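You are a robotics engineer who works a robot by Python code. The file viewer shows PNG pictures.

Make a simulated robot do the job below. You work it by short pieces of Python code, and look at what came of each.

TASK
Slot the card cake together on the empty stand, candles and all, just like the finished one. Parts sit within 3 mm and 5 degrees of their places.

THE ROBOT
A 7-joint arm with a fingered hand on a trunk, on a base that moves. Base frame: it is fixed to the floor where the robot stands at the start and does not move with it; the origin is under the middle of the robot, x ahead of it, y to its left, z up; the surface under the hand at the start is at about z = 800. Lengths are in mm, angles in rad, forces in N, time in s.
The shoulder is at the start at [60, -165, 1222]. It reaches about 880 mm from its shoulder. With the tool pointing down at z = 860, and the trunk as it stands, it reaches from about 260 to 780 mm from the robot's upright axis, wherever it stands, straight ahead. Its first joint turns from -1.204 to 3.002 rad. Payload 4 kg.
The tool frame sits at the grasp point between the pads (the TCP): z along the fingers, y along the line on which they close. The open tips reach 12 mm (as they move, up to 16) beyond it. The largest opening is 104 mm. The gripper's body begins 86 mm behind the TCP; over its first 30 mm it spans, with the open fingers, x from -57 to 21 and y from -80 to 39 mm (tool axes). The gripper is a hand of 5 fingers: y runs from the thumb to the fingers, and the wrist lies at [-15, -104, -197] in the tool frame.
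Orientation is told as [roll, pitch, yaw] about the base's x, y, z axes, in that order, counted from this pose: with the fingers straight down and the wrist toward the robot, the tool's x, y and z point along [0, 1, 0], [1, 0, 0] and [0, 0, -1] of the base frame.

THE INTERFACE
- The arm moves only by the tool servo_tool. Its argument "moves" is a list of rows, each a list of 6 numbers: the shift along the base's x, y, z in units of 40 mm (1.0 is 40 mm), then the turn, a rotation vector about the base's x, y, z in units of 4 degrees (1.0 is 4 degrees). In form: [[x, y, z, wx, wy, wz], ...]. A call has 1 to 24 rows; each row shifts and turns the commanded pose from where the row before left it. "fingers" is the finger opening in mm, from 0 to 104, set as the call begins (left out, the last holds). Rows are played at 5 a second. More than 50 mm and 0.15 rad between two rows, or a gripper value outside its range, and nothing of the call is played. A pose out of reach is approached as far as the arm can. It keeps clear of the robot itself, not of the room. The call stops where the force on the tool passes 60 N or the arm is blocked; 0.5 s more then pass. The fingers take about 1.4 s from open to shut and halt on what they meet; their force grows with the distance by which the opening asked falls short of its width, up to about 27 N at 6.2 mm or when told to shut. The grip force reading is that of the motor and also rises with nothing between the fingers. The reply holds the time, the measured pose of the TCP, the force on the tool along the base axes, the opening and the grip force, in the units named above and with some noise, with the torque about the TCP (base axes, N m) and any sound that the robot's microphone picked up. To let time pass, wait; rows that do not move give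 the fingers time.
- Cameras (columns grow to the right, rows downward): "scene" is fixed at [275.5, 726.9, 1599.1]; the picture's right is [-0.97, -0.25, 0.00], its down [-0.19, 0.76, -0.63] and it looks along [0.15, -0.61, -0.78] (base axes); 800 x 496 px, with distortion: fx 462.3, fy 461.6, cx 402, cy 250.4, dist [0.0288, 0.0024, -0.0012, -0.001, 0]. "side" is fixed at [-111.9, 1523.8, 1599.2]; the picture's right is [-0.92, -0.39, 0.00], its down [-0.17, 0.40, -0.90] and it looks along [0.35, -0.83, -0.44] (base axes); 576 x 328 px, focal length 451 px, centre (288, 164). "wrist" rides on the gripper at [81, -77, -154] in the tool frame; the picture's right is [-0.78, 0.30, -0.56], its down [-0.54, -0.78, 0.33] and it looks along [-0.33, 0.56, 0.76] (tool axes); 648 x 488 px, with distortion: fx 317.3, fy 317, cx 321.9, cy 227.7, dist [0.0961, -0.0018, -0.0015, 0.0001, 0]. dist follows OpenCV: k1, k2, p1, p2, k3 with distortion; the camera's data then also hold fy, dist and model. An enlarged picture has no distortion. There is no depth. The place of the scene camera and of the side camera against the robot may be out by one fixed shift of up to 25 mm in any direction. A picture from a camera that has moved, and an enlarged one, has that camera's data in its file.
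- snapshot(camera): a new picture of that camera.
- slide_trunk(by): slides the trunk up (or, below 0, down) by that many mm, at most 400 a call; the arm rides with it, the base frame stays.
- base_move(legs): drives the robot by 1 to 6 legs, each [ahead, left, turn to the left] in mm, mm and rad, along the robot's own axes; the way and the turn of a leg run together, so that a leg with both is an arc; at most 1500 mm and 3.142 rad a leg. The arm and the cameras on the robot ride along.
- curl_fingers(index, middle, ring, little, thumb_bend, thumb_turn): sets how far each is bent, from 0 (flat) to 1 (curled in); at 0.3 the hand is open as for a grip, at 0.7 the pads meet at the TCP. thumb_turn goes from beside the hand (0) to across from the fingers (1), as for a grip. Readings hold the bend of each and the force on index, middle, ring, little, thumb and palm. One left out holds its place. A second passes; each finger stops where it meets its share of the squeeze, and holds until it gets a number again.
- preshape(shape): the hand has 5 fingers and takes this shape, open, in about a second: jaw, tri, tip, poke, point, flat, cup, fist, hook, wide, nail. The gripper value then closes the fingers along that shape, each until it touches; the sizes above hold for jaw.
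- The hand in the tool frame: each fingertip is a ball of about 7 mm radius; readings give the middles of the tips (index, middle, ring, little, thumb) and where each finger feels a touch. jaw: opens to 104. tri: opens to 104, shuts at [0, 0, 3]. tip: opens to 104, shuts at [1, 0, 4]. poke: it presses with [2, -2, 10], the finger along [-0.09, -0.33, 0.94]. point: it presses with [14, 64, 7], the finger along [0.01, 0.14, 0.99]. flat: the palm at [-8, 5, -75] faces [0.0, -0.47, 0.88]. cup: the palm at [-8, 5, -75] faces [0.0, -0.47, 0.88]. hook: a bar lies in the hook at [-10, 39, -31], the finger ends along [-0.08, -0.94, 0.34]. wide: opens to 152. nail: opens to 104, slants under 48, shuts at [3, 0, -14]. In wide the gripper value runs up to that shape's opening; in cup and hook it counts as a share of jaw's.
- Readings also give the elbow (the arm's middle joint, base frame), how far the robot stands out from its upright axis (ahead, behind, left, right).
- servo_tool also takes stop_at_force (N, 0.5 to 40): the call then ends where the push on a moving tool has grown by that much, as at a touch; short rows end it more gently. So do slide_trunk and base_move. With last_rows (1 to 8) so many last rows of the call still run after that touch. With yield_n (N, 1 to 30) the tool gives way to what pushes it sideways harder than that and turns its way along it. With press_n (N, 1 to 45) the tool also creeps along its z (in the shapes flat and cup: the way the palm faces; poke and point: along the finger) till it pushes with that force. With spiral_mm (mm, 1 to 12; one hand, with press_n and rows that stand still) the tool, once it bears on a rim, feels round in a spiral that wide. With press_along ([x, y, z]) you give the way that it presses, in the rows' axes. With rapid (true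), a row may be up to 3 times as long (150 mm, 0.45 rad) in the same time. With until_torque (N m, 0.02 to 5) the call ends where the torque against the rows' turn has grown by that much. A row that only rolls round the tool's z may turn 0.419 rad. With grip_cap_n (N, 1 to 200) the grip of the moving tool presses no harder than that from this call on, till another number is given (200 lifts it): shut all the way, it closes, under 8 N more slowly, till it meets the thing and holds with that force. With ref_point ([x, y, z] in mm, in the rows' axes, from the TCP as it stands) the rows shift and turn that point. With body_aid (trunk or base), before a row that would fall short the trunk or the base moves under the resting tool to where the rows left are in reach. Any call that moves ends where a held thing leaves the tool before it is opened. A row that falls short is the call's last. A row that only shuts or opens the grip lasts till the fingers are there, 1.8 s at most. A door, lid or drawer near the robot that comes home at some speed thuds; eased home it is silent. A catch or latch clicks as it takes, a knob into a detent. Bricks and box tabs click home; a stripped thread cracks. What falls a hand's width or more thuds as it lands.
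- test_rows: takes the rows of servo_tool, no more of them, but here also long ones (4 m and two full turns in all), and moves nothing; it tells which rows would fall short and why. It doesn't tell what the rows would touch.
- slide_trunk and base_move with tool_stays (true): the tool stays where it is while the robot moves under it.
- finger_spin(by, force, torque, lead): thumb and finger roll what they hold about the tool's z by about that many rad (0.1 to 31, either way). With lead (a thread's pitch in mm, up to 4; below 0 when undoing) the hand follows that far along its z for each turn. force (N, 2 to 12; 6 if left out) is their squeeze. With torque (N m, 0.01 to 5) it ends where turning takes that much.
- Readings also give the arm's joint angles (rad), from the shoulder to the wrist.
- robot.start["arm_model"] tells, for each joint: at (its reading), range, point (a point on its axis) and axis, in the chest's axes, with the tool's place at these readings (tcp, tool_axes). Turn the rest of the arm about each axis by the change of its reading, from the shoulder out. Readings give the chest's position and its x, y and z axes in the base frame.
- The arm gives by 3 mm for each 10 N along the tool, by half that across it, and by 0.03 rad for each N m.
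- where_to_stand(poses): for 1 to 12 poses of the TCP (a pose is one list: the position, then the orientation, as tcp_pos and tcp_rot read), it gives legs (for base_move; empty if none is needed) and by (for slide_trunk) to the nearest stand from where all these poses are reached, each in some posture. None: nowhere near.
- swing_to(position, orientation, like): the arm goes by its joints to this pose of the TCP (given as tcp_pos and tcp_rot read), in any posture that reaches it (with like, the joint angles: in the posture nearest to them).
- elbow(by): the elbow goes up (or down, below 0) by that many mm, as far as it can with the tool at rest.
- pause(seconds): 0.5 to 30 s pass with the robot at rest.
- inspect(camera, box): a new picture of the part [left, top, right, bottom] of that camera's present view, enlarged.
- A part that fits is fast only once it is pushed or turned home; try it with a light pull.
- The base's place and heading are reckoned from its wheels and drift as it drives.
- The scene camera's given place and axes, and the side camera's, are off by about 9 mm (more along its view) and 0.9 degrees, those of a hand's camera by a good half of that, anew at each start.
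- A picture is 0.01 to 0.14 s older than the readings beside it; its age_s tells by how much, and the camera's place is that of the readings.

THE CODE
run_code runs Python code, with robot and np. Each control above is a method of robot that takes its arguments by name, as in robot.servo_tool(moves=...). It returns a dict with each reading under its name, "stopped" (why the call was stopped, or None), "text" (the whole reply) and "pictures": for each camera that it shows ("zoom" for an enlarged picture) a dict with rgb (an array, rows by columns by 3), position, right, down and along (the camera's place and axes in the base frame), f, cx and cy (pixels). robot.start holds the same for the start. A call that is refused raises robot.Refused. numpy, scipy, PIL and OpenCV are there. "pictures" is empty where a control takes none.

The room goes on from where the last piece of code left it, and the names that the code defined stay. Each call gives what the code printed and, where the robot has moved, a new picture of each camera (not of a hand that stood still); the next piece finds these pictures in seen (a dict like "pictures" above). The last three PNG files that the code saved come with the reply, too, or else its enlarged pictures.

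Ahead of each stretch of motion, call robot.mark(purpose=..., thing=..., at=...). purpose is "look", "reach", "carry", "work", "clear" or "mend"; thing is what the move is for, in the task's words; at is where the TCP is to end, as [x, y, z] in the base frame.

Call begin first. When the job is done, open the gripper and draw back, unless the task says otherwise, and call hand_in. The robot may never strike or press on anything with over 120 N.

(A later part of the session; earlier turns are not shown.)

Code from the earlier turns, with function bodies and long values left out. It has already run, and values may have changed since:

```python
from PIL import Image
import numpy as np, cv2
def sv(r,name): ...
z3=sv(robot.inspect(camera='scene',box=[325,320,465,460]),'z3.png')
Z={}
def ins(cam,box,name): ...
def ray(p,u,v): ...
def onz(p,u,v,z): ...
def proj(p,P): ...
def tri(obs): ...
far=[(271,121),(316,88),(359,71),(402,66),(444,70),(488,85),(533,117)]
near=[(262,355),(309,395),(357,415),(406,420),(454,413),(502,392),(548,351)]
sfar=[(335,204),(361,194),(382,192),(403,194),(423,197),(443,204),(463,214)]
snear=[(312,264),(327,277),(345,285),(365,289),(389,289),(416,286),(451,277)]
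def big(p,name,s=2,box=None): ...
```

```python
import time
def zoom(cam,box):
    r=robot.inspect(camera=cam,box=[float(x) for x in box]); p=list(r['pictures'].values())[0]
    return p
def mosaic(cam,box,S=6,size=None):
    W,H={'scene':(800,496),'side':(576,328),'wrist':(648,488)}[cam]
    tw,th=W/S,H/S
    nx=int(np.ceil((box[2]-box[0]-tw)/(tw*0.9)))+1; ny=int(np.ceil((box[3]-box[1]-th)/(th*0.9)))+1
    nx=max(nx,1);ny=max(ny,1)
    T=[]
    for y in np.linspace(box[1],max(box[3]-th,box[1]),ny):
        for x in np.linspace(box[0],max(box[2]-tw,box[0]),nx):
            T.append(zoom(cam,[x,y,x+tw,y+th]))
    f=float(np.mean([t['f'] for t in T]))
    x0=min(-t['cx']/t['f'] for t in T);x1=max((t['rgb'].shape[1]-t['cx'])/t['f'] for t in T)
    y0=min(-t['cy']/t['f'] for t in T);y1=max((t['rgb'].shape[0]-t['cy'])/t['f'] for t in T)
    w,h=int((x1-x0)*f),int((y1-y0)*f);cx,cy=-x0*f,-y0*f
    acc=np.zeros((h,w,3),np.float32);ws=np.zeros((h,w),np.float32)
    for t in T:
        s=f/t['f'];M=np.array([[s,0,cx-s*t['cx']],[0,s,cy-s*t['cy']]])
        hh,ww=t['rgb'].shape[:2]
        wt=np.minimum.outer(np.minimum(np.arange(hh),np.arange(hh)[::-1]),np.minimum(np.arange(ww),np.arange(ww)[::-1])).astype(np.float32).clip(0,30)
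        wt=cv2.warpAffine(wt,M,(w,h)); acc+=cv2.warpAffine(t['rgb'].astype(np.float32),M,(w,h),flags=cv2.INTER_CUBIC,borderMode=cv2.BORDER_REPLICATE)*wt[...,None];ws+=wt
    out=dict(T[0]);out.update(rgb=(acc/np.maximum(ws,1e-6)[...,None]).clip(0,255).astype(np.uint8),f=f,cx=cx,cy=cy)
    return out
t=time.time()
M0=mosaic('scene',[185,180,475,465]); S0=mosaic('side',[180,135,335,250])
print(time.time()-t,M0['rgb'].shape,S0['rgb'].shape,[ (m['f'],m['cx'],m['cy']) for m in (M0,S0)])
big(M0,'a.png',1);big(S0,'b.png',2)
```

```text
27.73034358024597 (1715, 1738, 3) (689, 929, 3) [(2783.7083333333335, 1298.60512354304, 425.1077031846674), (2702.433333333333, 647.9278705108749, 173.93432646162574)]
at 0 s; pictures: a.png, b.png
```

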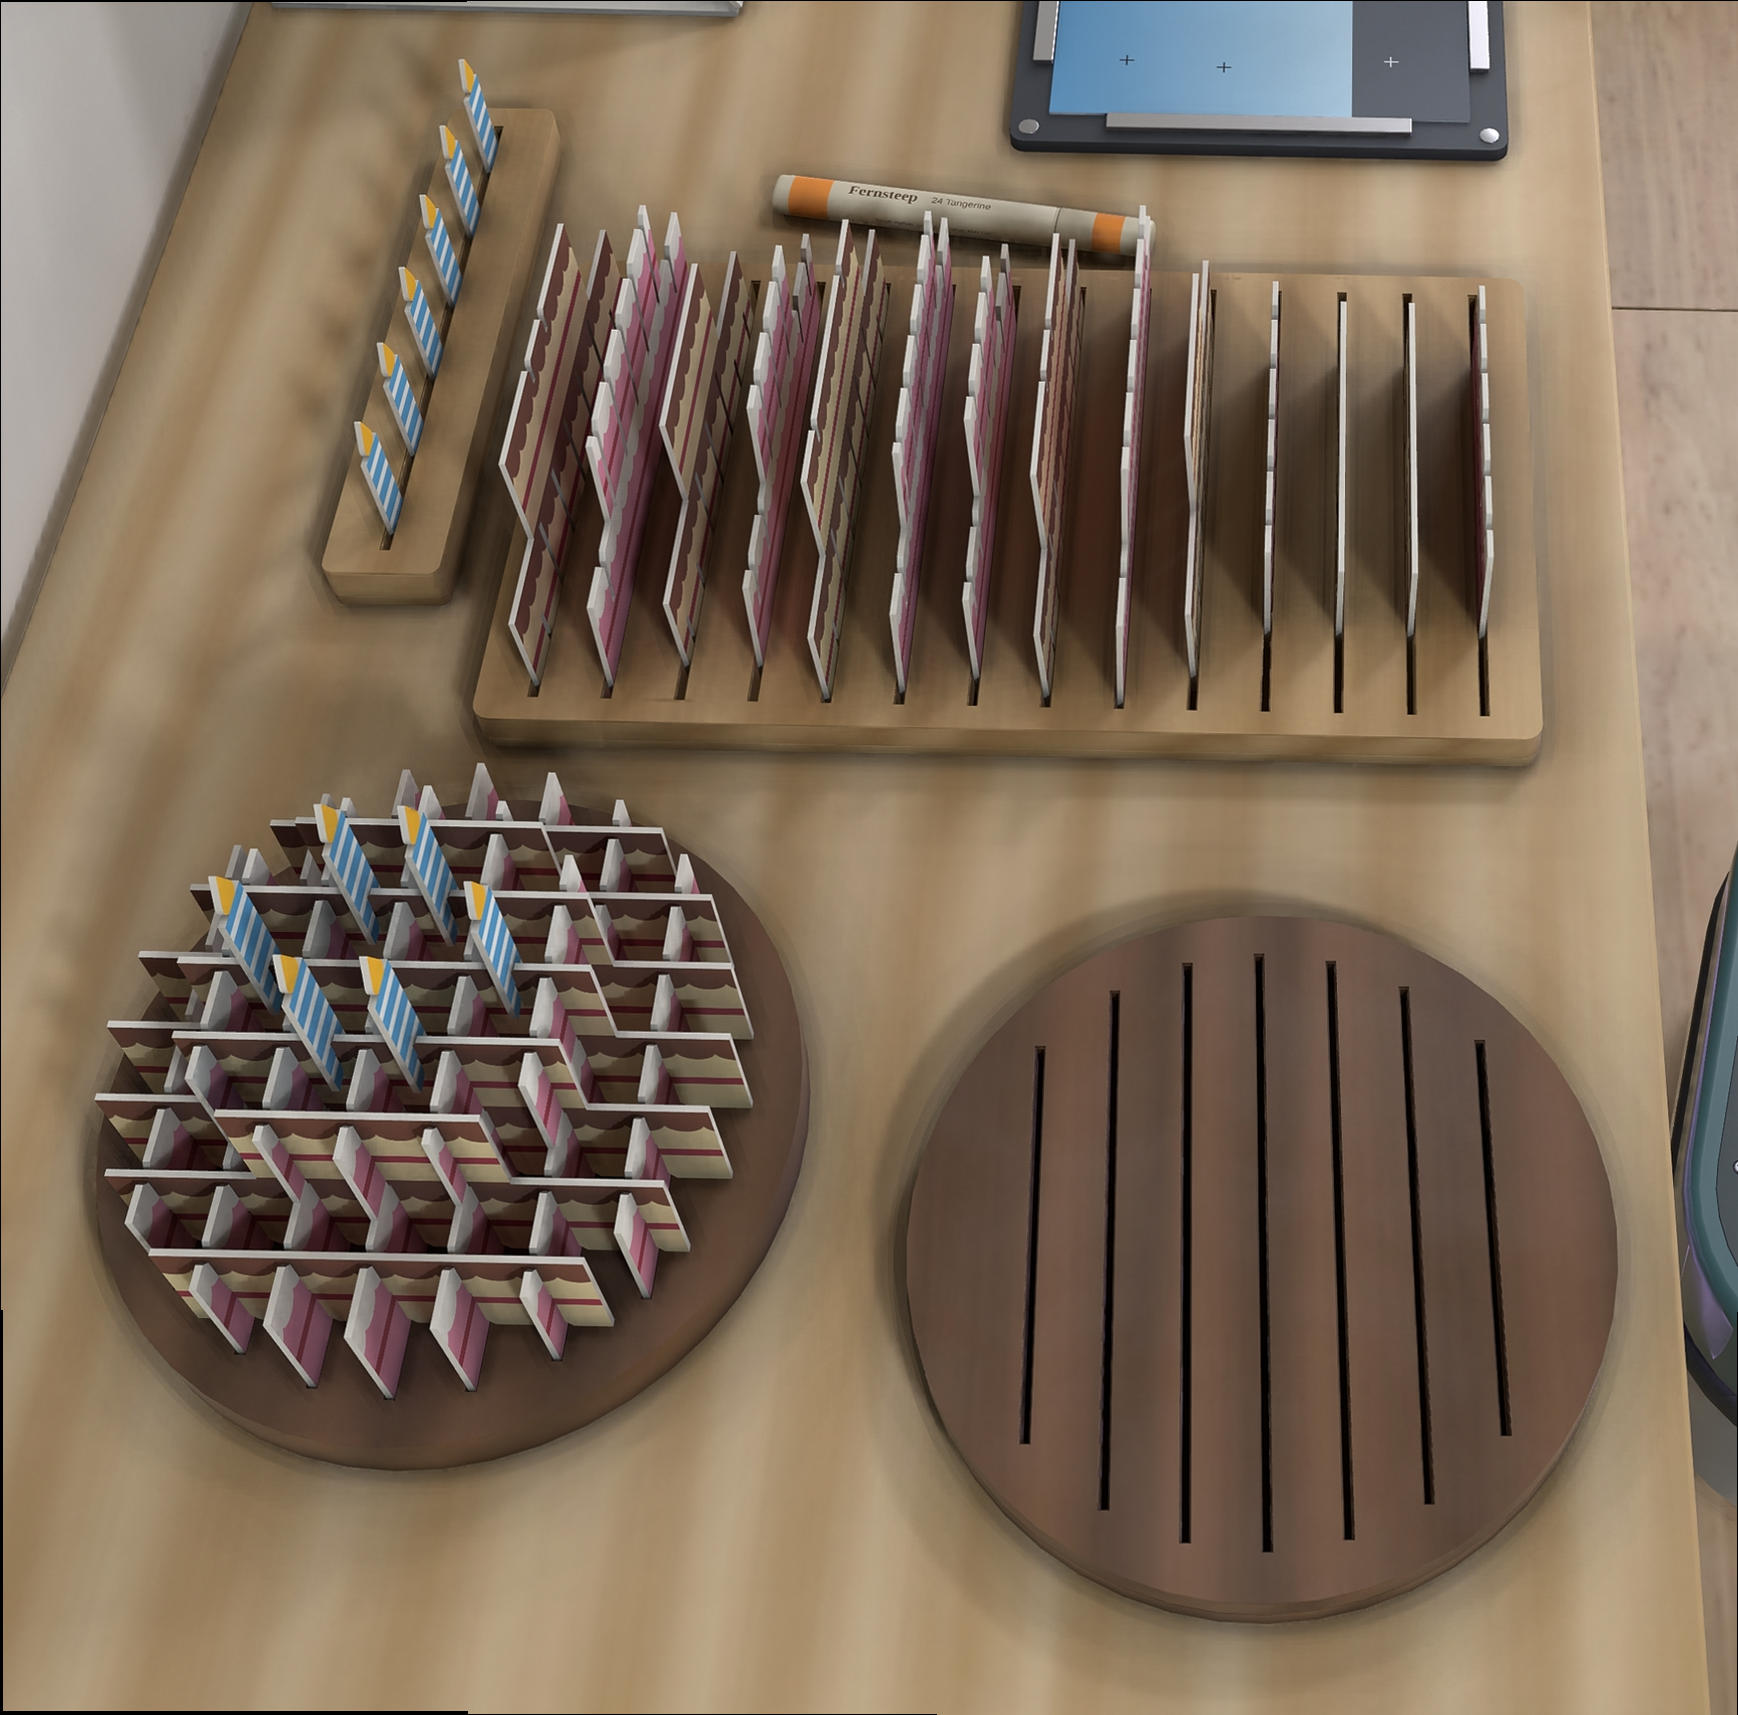

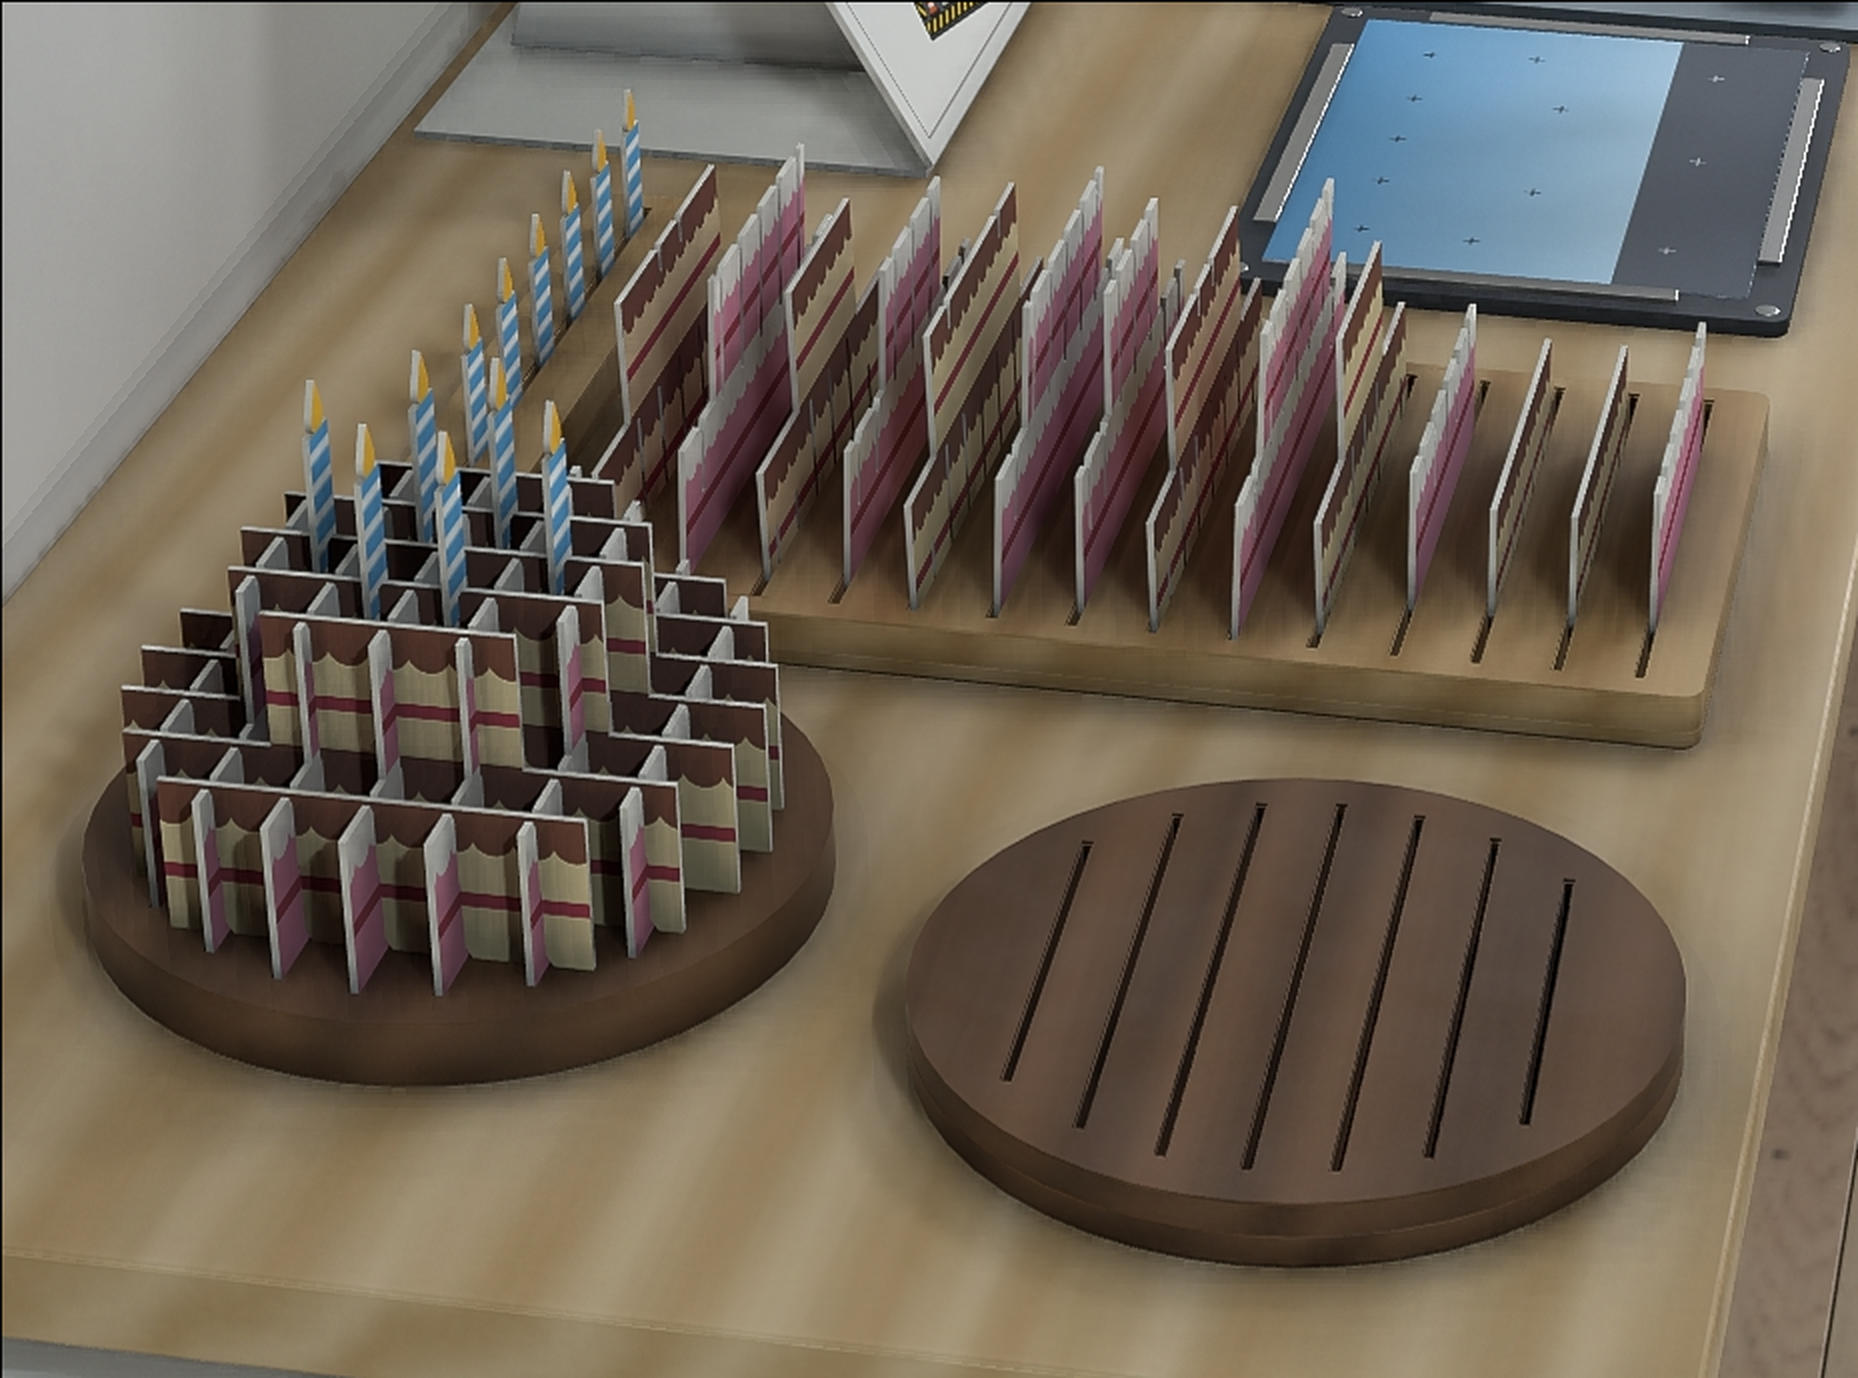

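```python
from scipy.optimize import least_squares
from scipy.spatial.transform import Rotation as Rot
def Rz(t): c,s=np.cos(t),np.sin(t); return np.array([[c,-s,0],[s,c,0],[0,0,1.]])
def camR(p): 
    R=np.stack([p['right'],p['down'],p['along']],1).astype(float); u,_,vt=np.linalg.svd(R); return u@vt
def withpose(p,R,t):
    q=dict(p); q.update(position=np.array(t),right=R[:,0],down=R[:,1],along=R[:,2]); return q
yaw0=np.radians(15.3); S0c=np.array([365,418,827.])
def toW0(p): return Rz(-yaw0)@camR(p), Rz(-yaw0)@(np.array(p['position'])-S0c)
Rs0,ts0=toW0(M0); Rd0,td0=toW0(S0)
def up(u,v,s): return ((u+0.5)/s-0.5,(v+0.5)/s-0.5)
obs=[] # (cam, pic, uv, fn)
mf=[(1040,1047),(1115,991),(1187,963),(1259,954),(1331,961),(1404,987),(1480,1040)]
mn=[(1025,1443),(1104,1510),(1185,1543),(1268,1552),(1349,1539),(1429,1504),(1506,1435)]
sf=[(1088,842),(1178,815),(1262,803),(1342,804),(1420,816),(1496,839),(1570,879)]
sn=[(1006,1080),(1079,1127),(1159,1155),(1246,1168),(1336,1170),(1429,1157),(1525,1124)]
P0=dict(g0=89,g1=86,g2=77,g3=59,ca=250,cb=-10,cy=0,cz=0,H1=40,H2=76,L0=88,L1=85,L2=76,L3=58,U0=58,U1=54,U2=38,zb=0,
        ra=-80,rp=24,rb=-170,ry=0,rz=0,rl=180)
for k in range(7):
    i=3-k
    for sg,m,s in((-1,mf,sf),(1,mn,sn)):
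        fn=lambda q,i=i,sg=sg:[22*i,sg*q['g%d'%abs(i)],0]
        obs.append(('s',M0,m[k],fn)); obs.append(('d',S0,up(*s[k],2),fn))
def ck(q,a,b,z): return Rz(q['cy'])@np.array([a,b,z])+[q['ca'],q['cb'],q['cz']]
def add(cam,pic,uv,j,sg,w,h,db=0):
    obs.append((cam,pic,up(*uv,2),lambda q:ck(q,sg*q[w+str(abs(j))],22*j+db,q[h])))
c2,c3=Z['c2'],Z['c3']
for pic,uv,j,sg,w,h in [(c3,(218,519),3,1,'L','H1'),(c3,(1086,537),3,-1,'L','H1'),(c3,(1144,660),3,-1,'L','zb'),
 (c3,(130,360),2,1,'L','H1'),(c3,(1247,383),2,-1,'L','H1'),(c3,(349,242),2,1,'U','H2'),(c3,(879,252),2,-1,'U','H2'),(c3,(942,377),2,-1,'U','H1'),(c3,(1298,511),2,-1,'L','zb'),
 (c3,(110,209),1,1,'L','H1'),(c3,(1337,234),1,-1,'L','H1'),(c3,(265,86),1,1,'U','H2'),(c3,(1036,101),1,-1,'U','H2'),(c3,(1092,229),1,-1,'U','H1'),(c3,(1383,365),1,-1,'L','zb'),
 (c3,(135,65),0,1,'L','H1'),(c3,(1380,90),0,-1,'L','H1'),(c3,(1151,85),0,-1,'U','H1'),(c3,(1422,224),0,-1,'L','zb'),(c2,(277,473),0,1,'U','H2'),(c2,(1101,489),0,-1,'U','H2'),
 (c2,(200,463),-1,1,'L','H1'),(c2,(1384,485),-1,-1,'L','H1'),(c2,(302,329),-1,1,'U','H2'),(c2,(1096,345),-1,-1,'U','H2'),
 (c2,(1341,348),-2,-1,'L','H1'),(c2,(462,201),-2,1,'U','H2'),(c2,(1004,204),-2,-1,'U','H2'),(c2,(513,195),-3,1,'L','H1'),(c2,(1243,215),-3,-1,'L','H1')]:
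    add('s',pic,uv,j,sg,w,h)
for uv,j,sg,w,h in [((158,778),3,1,'L','H1'),((586,819),3,-1,'L','H1'),((595,968),3,-1,'L','zb'),((123,731),2,1,'L','H1'),((678,783),2,-1,'L','H1'),((260,613),2,1,'U','H2'),((517,634),2,-1,'U','H2'),
   ((121,687),1,1,'L','H1'),((736,744),1,-1,'L','H1'),((229,568),1,1,'U','H2'),((604,602),1,-1,'U','H2'),((141,647),0,1,'L','H1'),((766,703),0,-1,'L','H1'),((241,528),0,1,'U','H2'),((644,563),0,-1,'U','H2'),
   ((180,610),-1,1,'L','H1'),((777,663),-1,-1,'L','H1'),((285,492),-1,1,'U','H2'),((651,523),-1,-1,'U','H2'),((767,622),-2,-1,'L','H1'),((613,481),-2,-1,'U','H2'),((726,579),-3,-1,'L','H1'),((741,891),1,-1,'L','zb')]:
    add('d',S0,uv,j,sg,w,h)
rn=[(533,697),(606,698),(680,699),(753,701),(826,703),(899,704),(973,705),(1046,707),(1119,708),(1192,710),(1266,711),(1338,713),(1412,714),(1485,716)]
def rk(q,k,b): return Rz(q['ry'])@np.array([q['rp']*(13-k),b,0])+[q['ra'],q['rb'],q['rz']]
for k,uv in enumerate(rn): obs.append(('s',M0,uv,lambda q,k=k:rk(q,k,0)))
for k,uv in [(11,(1342,292)),(12,(1407,294)),(13,(1472,295))]: obs.append(('s',M0,uv,lambda q,k=k:rk(q,k,-q['rl'])))
for k,uv in [(2,(756,595)),(3,(834,602)),(6,(1072,625)),(9,(1312,647)),(10,(1395,655)),(11,(1476,662)),(12,(1558,669)),(13,(1640,677))]: obs.append(('d',S0,up(*uv,2),lambda q,k=k:rk(q,k,0)))
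for k,uv in [(9,(1412,375)),(10,(1486,381)),(11,(1560,387)),(12,(1635,394)),(13,(1710,400))]: obs.append(('d',S0,up(*uv,2),lambda q,k=k:rk(q,k,-q['rl'])))
keys=list(P0)
def unpack(x):
    q=dict(zip(keys,x[12:]))
    C={'s':(Rot.from_rotvec(x[0:3]).as_matrix()@Rs0,ts0+x[3:6]),'d':(Rot.from_rotvec(x[6:9]).as_matrix()@Rd0,td0+x[9:12])}
    return q,C
def res(x):
    q,C=unpack(x);r=[]
    for c,p,uv,fn in obs: r+=list(proj(withpose(p,*C[c]),fn(q))[0]-uv)
    return np.array(r)
x0=np.r_[np.zeros(12),[P0[k] for k in keys]]
sol=least_squares(res,x0,loss='soft_l1',x_scale='jac')
q,C=unpack(sol.x);r=res(sol.x).reshape(-1,2)
print(np.sqrt((r**2).mean()),np.abs(r).max()); print({k:round(v,3) for k,v in q.items()}); print(np.degrees(sol.x[:3]),sol.x[3:6],np.degrees(sol.x[6:9]),sol.x[9:12]);print(C)
print([(i,r[i]) for i in range(len(r)) if np.abs(r[i]).max()>1.5])
```

```text
2.9247188787842893 25.3399416729535
{'g0': np.float64(88.714), 'g1': np.float64(85.931), 'g2': np.float64(76.931), 'g3': np.float64(58.831), 'ca': np.float64(238.059), 'cb': np.float64(-44.752), 'cy': np.float64(-0.037), 'cz': np.float64(-77.084), 'H1': np.float64(122.566), 'H2': np.float64(162.532), 'L0': np.float64(88.05), 'L1': np.float64(85.341), 'L2': np.float64(76.253), 'L3': np.float64(58.115), 'U0': np.float64(56.029), 'U1': np.float64(51.555), 'U2': np.float64(34.789), 'zb': np.float64(77.736), 'ra': np.float64(-75.096), 'rp': np.float64(23.98), 'rb': np.float64(-174.849), 'ry': np.float64(-0.037), 'rz': np.float64(-1.416), 'rl': np.float64(182.394)}
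[ 0.38  0.66 -0.19] [10.33 -7.06 -0.61] [-0.13  0.18  0.2 ] [ 1.51 -4.48 -5.71]
{'s': (array([[-1.  ,  0.01, -0.02],
       [ 0.02,  0.78, -0.62],
       [ 0.01, -0.62, -0.78]]), array([  5.51, 314.51, 771.49])), 'd': (array([[-0.99, -0.06,  0.13],
       [-0.14,  0.43, -0.89],
       [ 0.  , -0.9 , -0.44]]), array([-166.7 , 1187.96,  766.49]))}
[(51, array([24.83,  0.64])), (54, array([24.38, -3.45])), (56, array([-25.34,   1.95]))]
at 0 s; pictures: none, as the robot has not moved
```

```python
def seto(i,j,sg,w,h):
    c,p,uv,_=obs[i]; obs[i]=(c,p,uv,lambda q:ck(q,sg*q[w+str(abs(j))],22*j,q[h]))
seto(51,-2,1,'L','H1');seto(54,-3,1,'L','H1');seto(56,-2,1,'U','H2')
def res2(x): return np.r_[res(x),x[12+keys.index('cz')]*100]
sol=least_squares(res2,x0,loss='soft_l1',x_scale='jac')
q,C=unpack(sol.x);r=res(sol.x).reshape(-1,2)
print(np.sqrt((r**2).mean()),np.abs(r).max()); print({k:round(float(v),3) for k,v in q.items()})
CS=C['s'];CD=C['d']; print(CS,CD)
def sc(p): return withpose(p,*CS)
def sd(p): return withpose(p,*CD)
Lh=lambda i:np.sqrt(88**2-(22*i)**2); Uh=lambda i:np.sqrt(56**2-(22*i)**2) if abs(i)<3 else None
def draw(p,polys,name,s=2,box=None,col=(0,255,0),pts=None):
    im=p['rgb']; ox=oy=0
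    if box: im=im[box[1]:box[3],box[0]:box[2]];ox,oy=box[:2]
    im=cv2.resize(im,None,fx=s,fy=s,interpolation=cv2.INTER_CUBIC).copy()
    for P in polys:
        uv=(proj(p,P)-[ox,oy]+0.5)*s-0.5
        cv2.polylines(im,[np.round(uv*16).astype(np.int32)],False,col,1,cv2.LINE_AA,4)
    if pts is not None:
        for u in (proj(p,pts)-[ox,oy]+0.5)*s-0.5: cv2.circle(im,tuple(np.round(u*16).astype(int)),40,(255,0,0),1,cv2.LINE_AA,4)
    Image.fromarray(im).save(name)
def rectify(p,O,ex,ey,xr,yr,ppm):
    xs=np.arange(xr[0],xr[1],1/ppm);ys=np.arange(yr[1],yr[0],-1/ppm)
    X,Y=np.meshgrid(xs,ys);P=np.array(O)+X[...,None]*np.array(ex)+Y[...,None]*np.array(ey)
    uv=proj(p,P.reshape(-1,3)).reshape(*X.shape,2).astype(np.float32)
    return cv2.remap(p['rgb'],uv[...,0],uv[...,1],cv2.INTER_CUBIC)
big(M0,'a.png',3,(480,190,1010,720))
big(M0,'b.png',3,(1000,190,1530,730))
big(M0,'c.png',3,(300,40,600,620))
```

```text
0.3646627604128855 1.1143332363799914
{'g0': 88.8, 'g1': 86.015, 'g2': 77.006, 'g3': 58.89, 'ca': 238.025, 'cb': -44.571, 'cy': -0.037, 'cz': -0.0, 'H1': 45.54, 'H2': 85.415, 'L0': 88.037, 'L1': 85.324, 'L2': 76.237, 'L3': 58.166, 'U0': 56.016, 'U1': 51.466, 'U2': 34.675, 'zb': 0.867, 'ra': -75.139, 'rp': 23.992, 'rb': -175.099, 'ry': -0.037, 'rz': -1.415, 'rl': 182.862}
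(array([[-1.  ,  0.01, -0.02],
       [ 0.02,  0.78, -0.62],
       [ 0.01, -0.62, -0.78]]), array([  5.65, 316.38, 770.69])) (array([[-0.99, -0.07,  0.13],
       [-0.14,  0.43, -0.89],
       [ 0.  , -0.9 , -0.44]]), array([-166.16, 1188.65,  765.49]))
at 0 s; pictures: a.png, b.png, c.png
```

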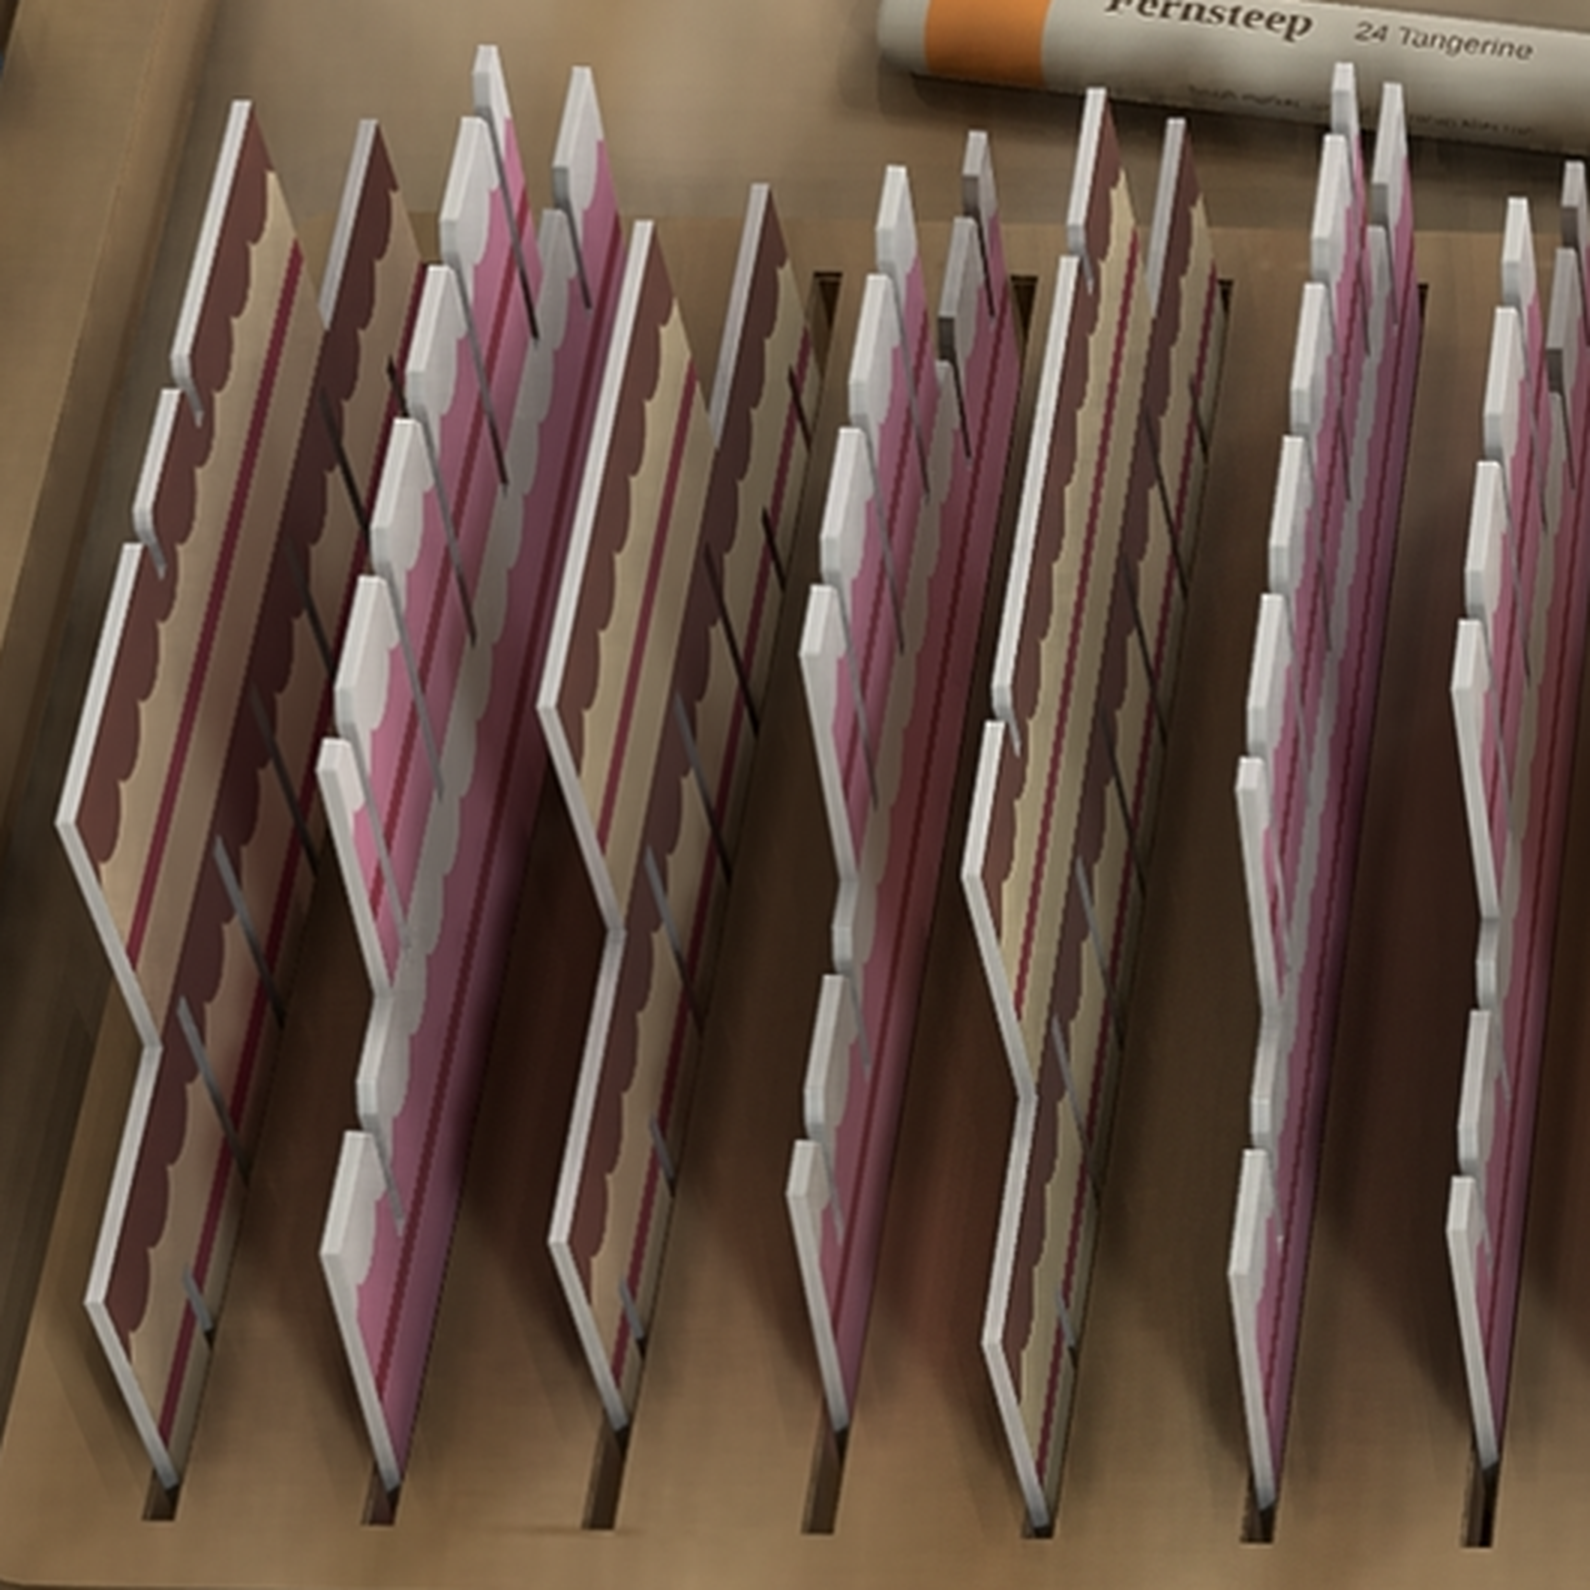

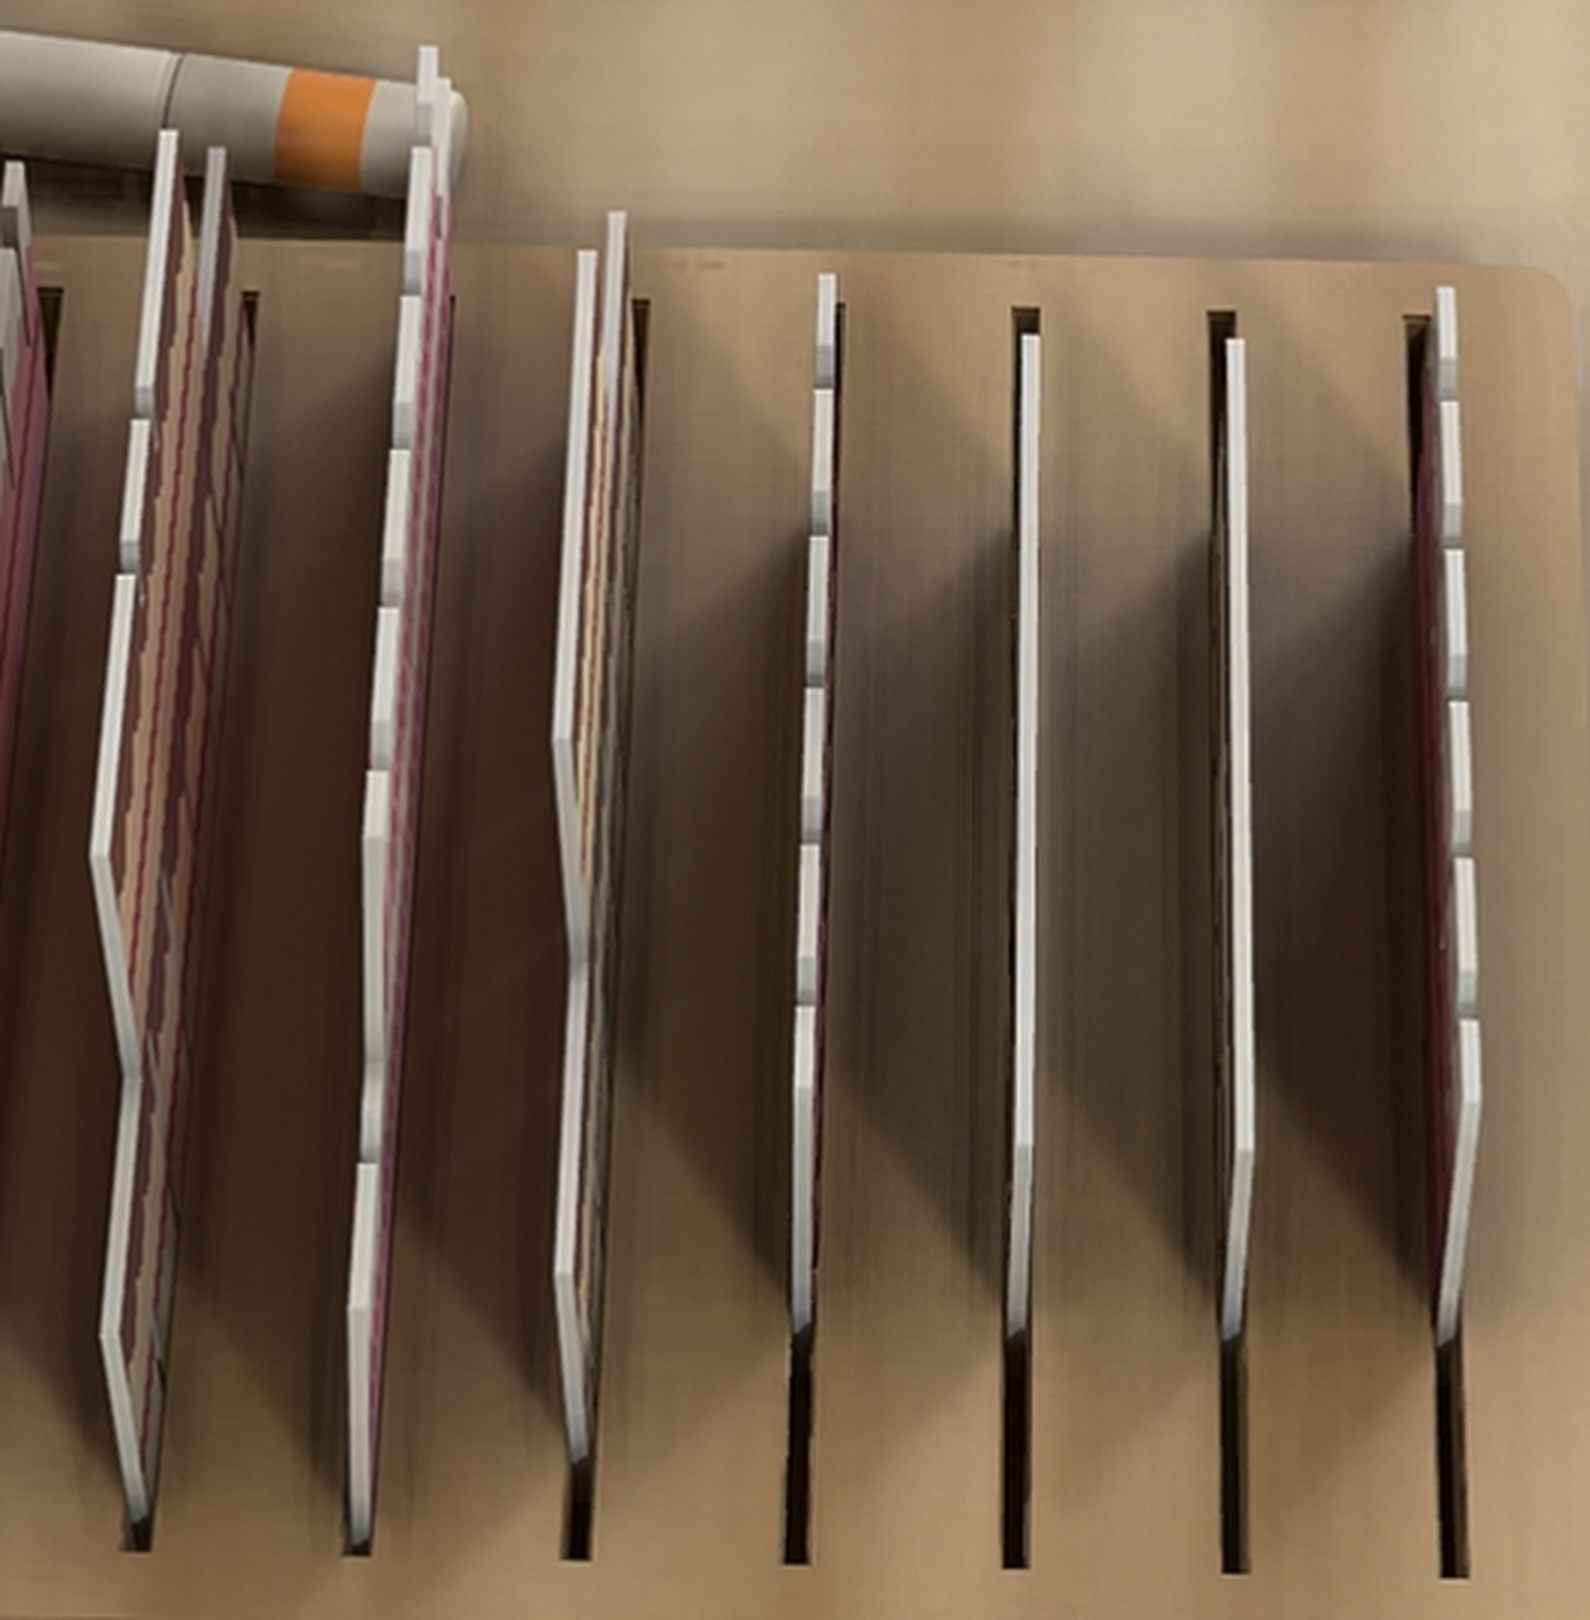

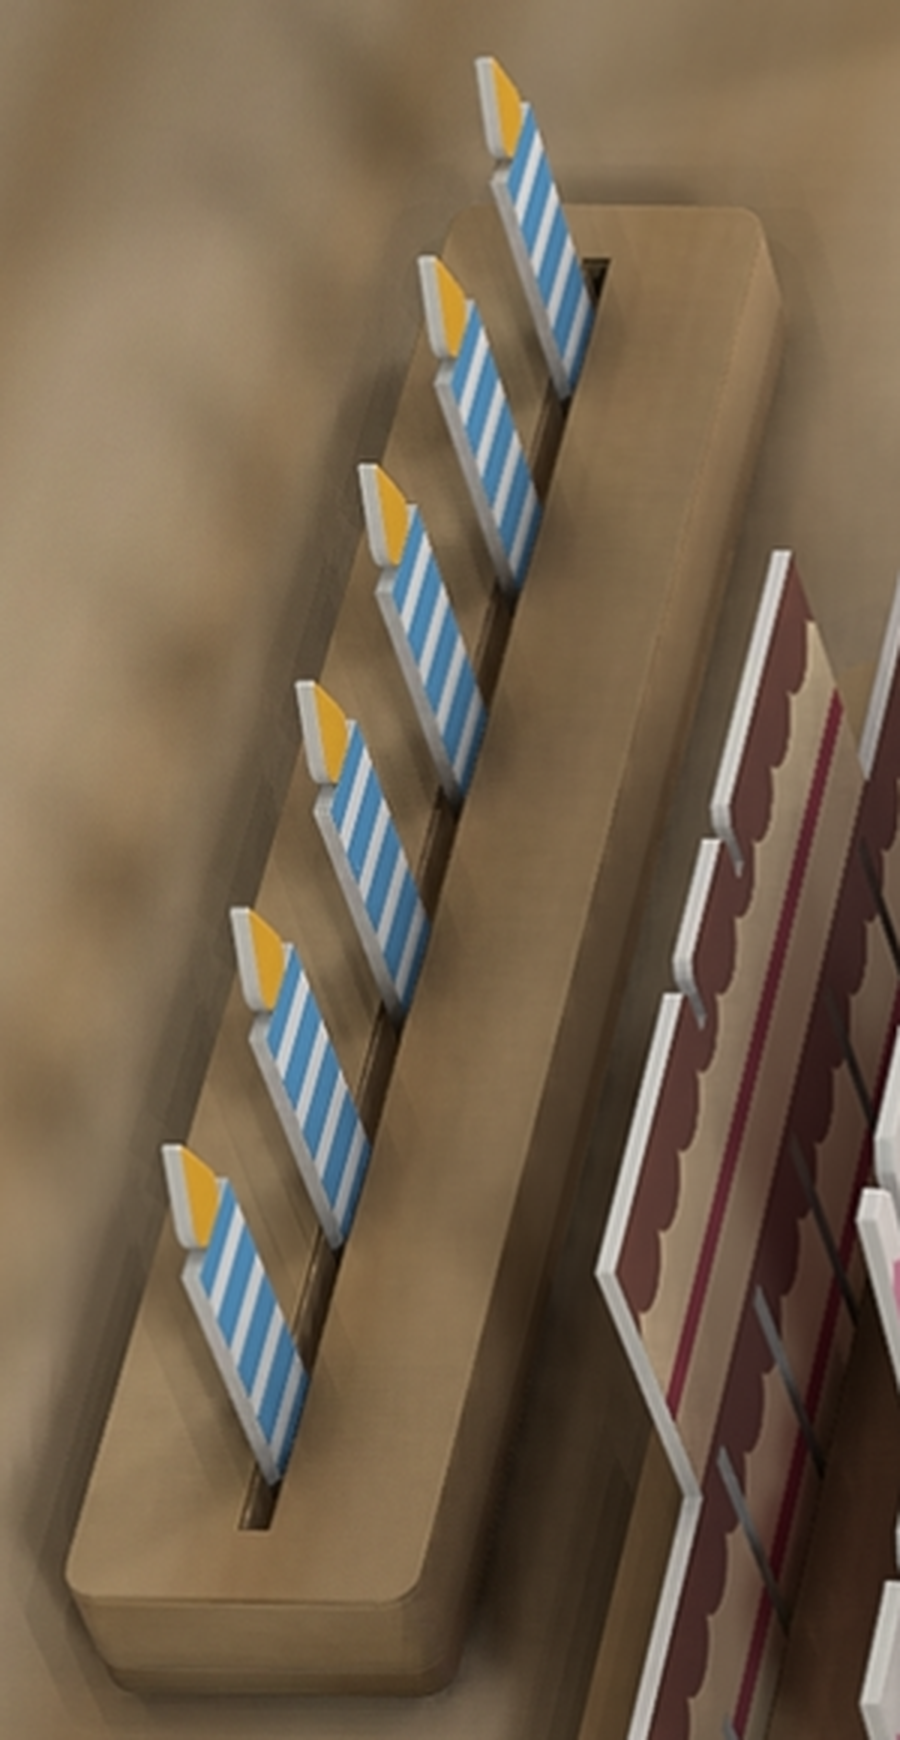

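```python
def pa(u,v,o=(480,190)): 
    a,b=up(u,v,3); return (a+o[0],b+o[1])
pb=lambda u,v: pa(u,v,(1000,190))
pk={0:[pa(242,101),pa(65,822),pa(369,121),pa(94,1301)],1:[pa(487,46),pa(328,770),pa(581,67),pa(331,1254)],
2:[pa(644,222),pa(547,708),pa(760,184),pa(557,1241)],3:[pa(896,167),pa(809,655),pa(978,131),pa(796,1199)],
4:[pa(1097,89),pa(971,878),pa(1176,119),pa(991,1345)],5:[pa(1344,63),pa(1247,790),pa(1393,84),pa(1239,1274)],
6:[pa(1518,199),pa(1461,688),pa(1575,162),pa(1457,1236)],7:[pb(168,131),pb(100,855),pb(217,148),pb(109,1336)],
8:[pb(428,46),pb(373,836),pb(442,78),pb(358,1309)],9:[pb(587,251),pb(562,738),pb(617,212),pb(564,1274)],
10:[pb(827,274),pb(803,1086)],11:[pb(1031,335),pb(1023,1145)],12:[pb(1236,339),pb(1244,1151)],13:[pb(1446,287),pb(1471,1101)]}
RK={}
Rr=Rz(q['ry'])
for k,uv in pk.items():
    best=None
    for i in ([3] if len(uv)==2 else [0,1,2]):
        def f(x):
            c=rk(q,k,-q['rl']/2)
            pts=[[x[0],x[1]-Lh(i),x[2]],[x[0],x[1]+Lh(i),x[2]]]
            if i<3: pts=[[x[0],x[1]-Uh(i),x[2]+40],[x[0],x[1]+Uh(i),x[2]+40]]+pts
            return (proj(sc(M0),np.array(pts)@Rr.T+[c[0],c[1],0])-uv).ravel()
        s=least_squares(f,[0,0,40])
        if best is None or s.cost<best[0]: best=(s.cost,i,s.x)
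    RK[k]=best; print(k,best[1],round(best[0],2),best[2])
pc=lambda u,v: pa(u,v,(300,40))
tips=[pc(484,59),pc(427,257),pc(368,465),pc(305,682),pc(240,908),pc(172,1146)]
stips=[(628,91),(598,131),(567,172),(535,215),(503,259),(469,305)]
for a,b in zip(tips,stips): print(tri([(sc(M0),*a),(sd(S0),*up(*b,2))]))
ct=[(557,163),(723,167),(345,307),(855,317),(475,464),(648,467)]
cs=[(416,351),(495,359),(309,381),(550,402),(361,425),(443,433)]
for a,b in zip(ct,cs):
    X,e=tri([(sc(c2),*up(*a,2)),(sd(S0),*up(*b,2))]); print(Rz(-q['cy'])@(X-[q['ca'],q['cb'],0]),e)
A=rectify(sc(M0),ck(q,11,22,0),Rz(q['cy'])@[0,1,0],[0,0,1],(-15,15),(60,140),10)
B=rectify(sd(S0),ck(q,10,22,0),Rz(q['cy'])@[0,1,0],[0,0,1],(-15,15),(60,140),10)
c=rk(q,0,-q['rl']/2); Cc=rectify(sc(M0),[c[0]-1,c[1],0],Rr@[0,1,0],[0,0,1],(-95,95),(-10,90),5)
c=rk(q,1,-q['rl']/2); Dd=rectify(sc(M0),[c[0]-1,c[1],0],Rr@[0,1,0],[0,0,1],(-95,95),(-10,90),5)
Image.fromarray(np.hstack([A,B])).save('a.png');Image.fromarray(np.vstack([Cc,Dd])).save('b.png')
```

```text
0 1 6.35 [ 2.12 -0.04 31.67]
1 1 7.85 [-2.2  -0.01 41.62]
2 2 5.34 [ 2.05  0.18 31.8 ]
3 2 7.96 [-3.1   3.11 45.09]
4 0 5.22 [ 1.54  2.05 33.88]
5 1 7.78 [-2.48  1.09 42.76]
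6 2 0.42 [-0.73  6.7  45.9 ]
7 1 5.44 [ 1.88  1.44 33.28]
8 0 7.71 [-2.29  1.   42.77]
9 2 6.39 [ 1.96  0.97 32.77]
10 3 0.04 [ 0.18  0.36 42.23]
11 3 0.08 [ 0.25  0.47 32.29]
12 3 0.12 [ 0.31  1.66 33.66]
13 3 0.13 [ 0.31  1.02 42.83]
(array([ 288.45, -431.21,   50.7 ]), [0.27, 0.27])
(array([ 289.84, -397.54,   50.52]), [0.18, 0.18])
(array([ 290.99, -363.21,   50.76]), [0.05, 0.05])
(array([ 292.34, -329.26,   50.64]), [0.04, 0.04])
(array([ 293.38, -295.18,   50.81]), [0.13, 0.13])
(array([ 294.54, -260.98,   50.88]), [0.11, 0.11])
[ 11.11 -22.15 131.67] [0.09, 0.09]
[-10.75 -22.31 131.2 ] [0.01, 0.01]
[ 33.51  -0.4  131.23] [0.0, 0.0]
[-32.68  -0.46 131.1 ] [0.11, 0.11]
[ 11.41  21.66 131.13] [0.09, 0.09]
[-10.6   21.41 130.76] [0.06, 0.06]
at 0 s; pictures: a.png, b.png
```

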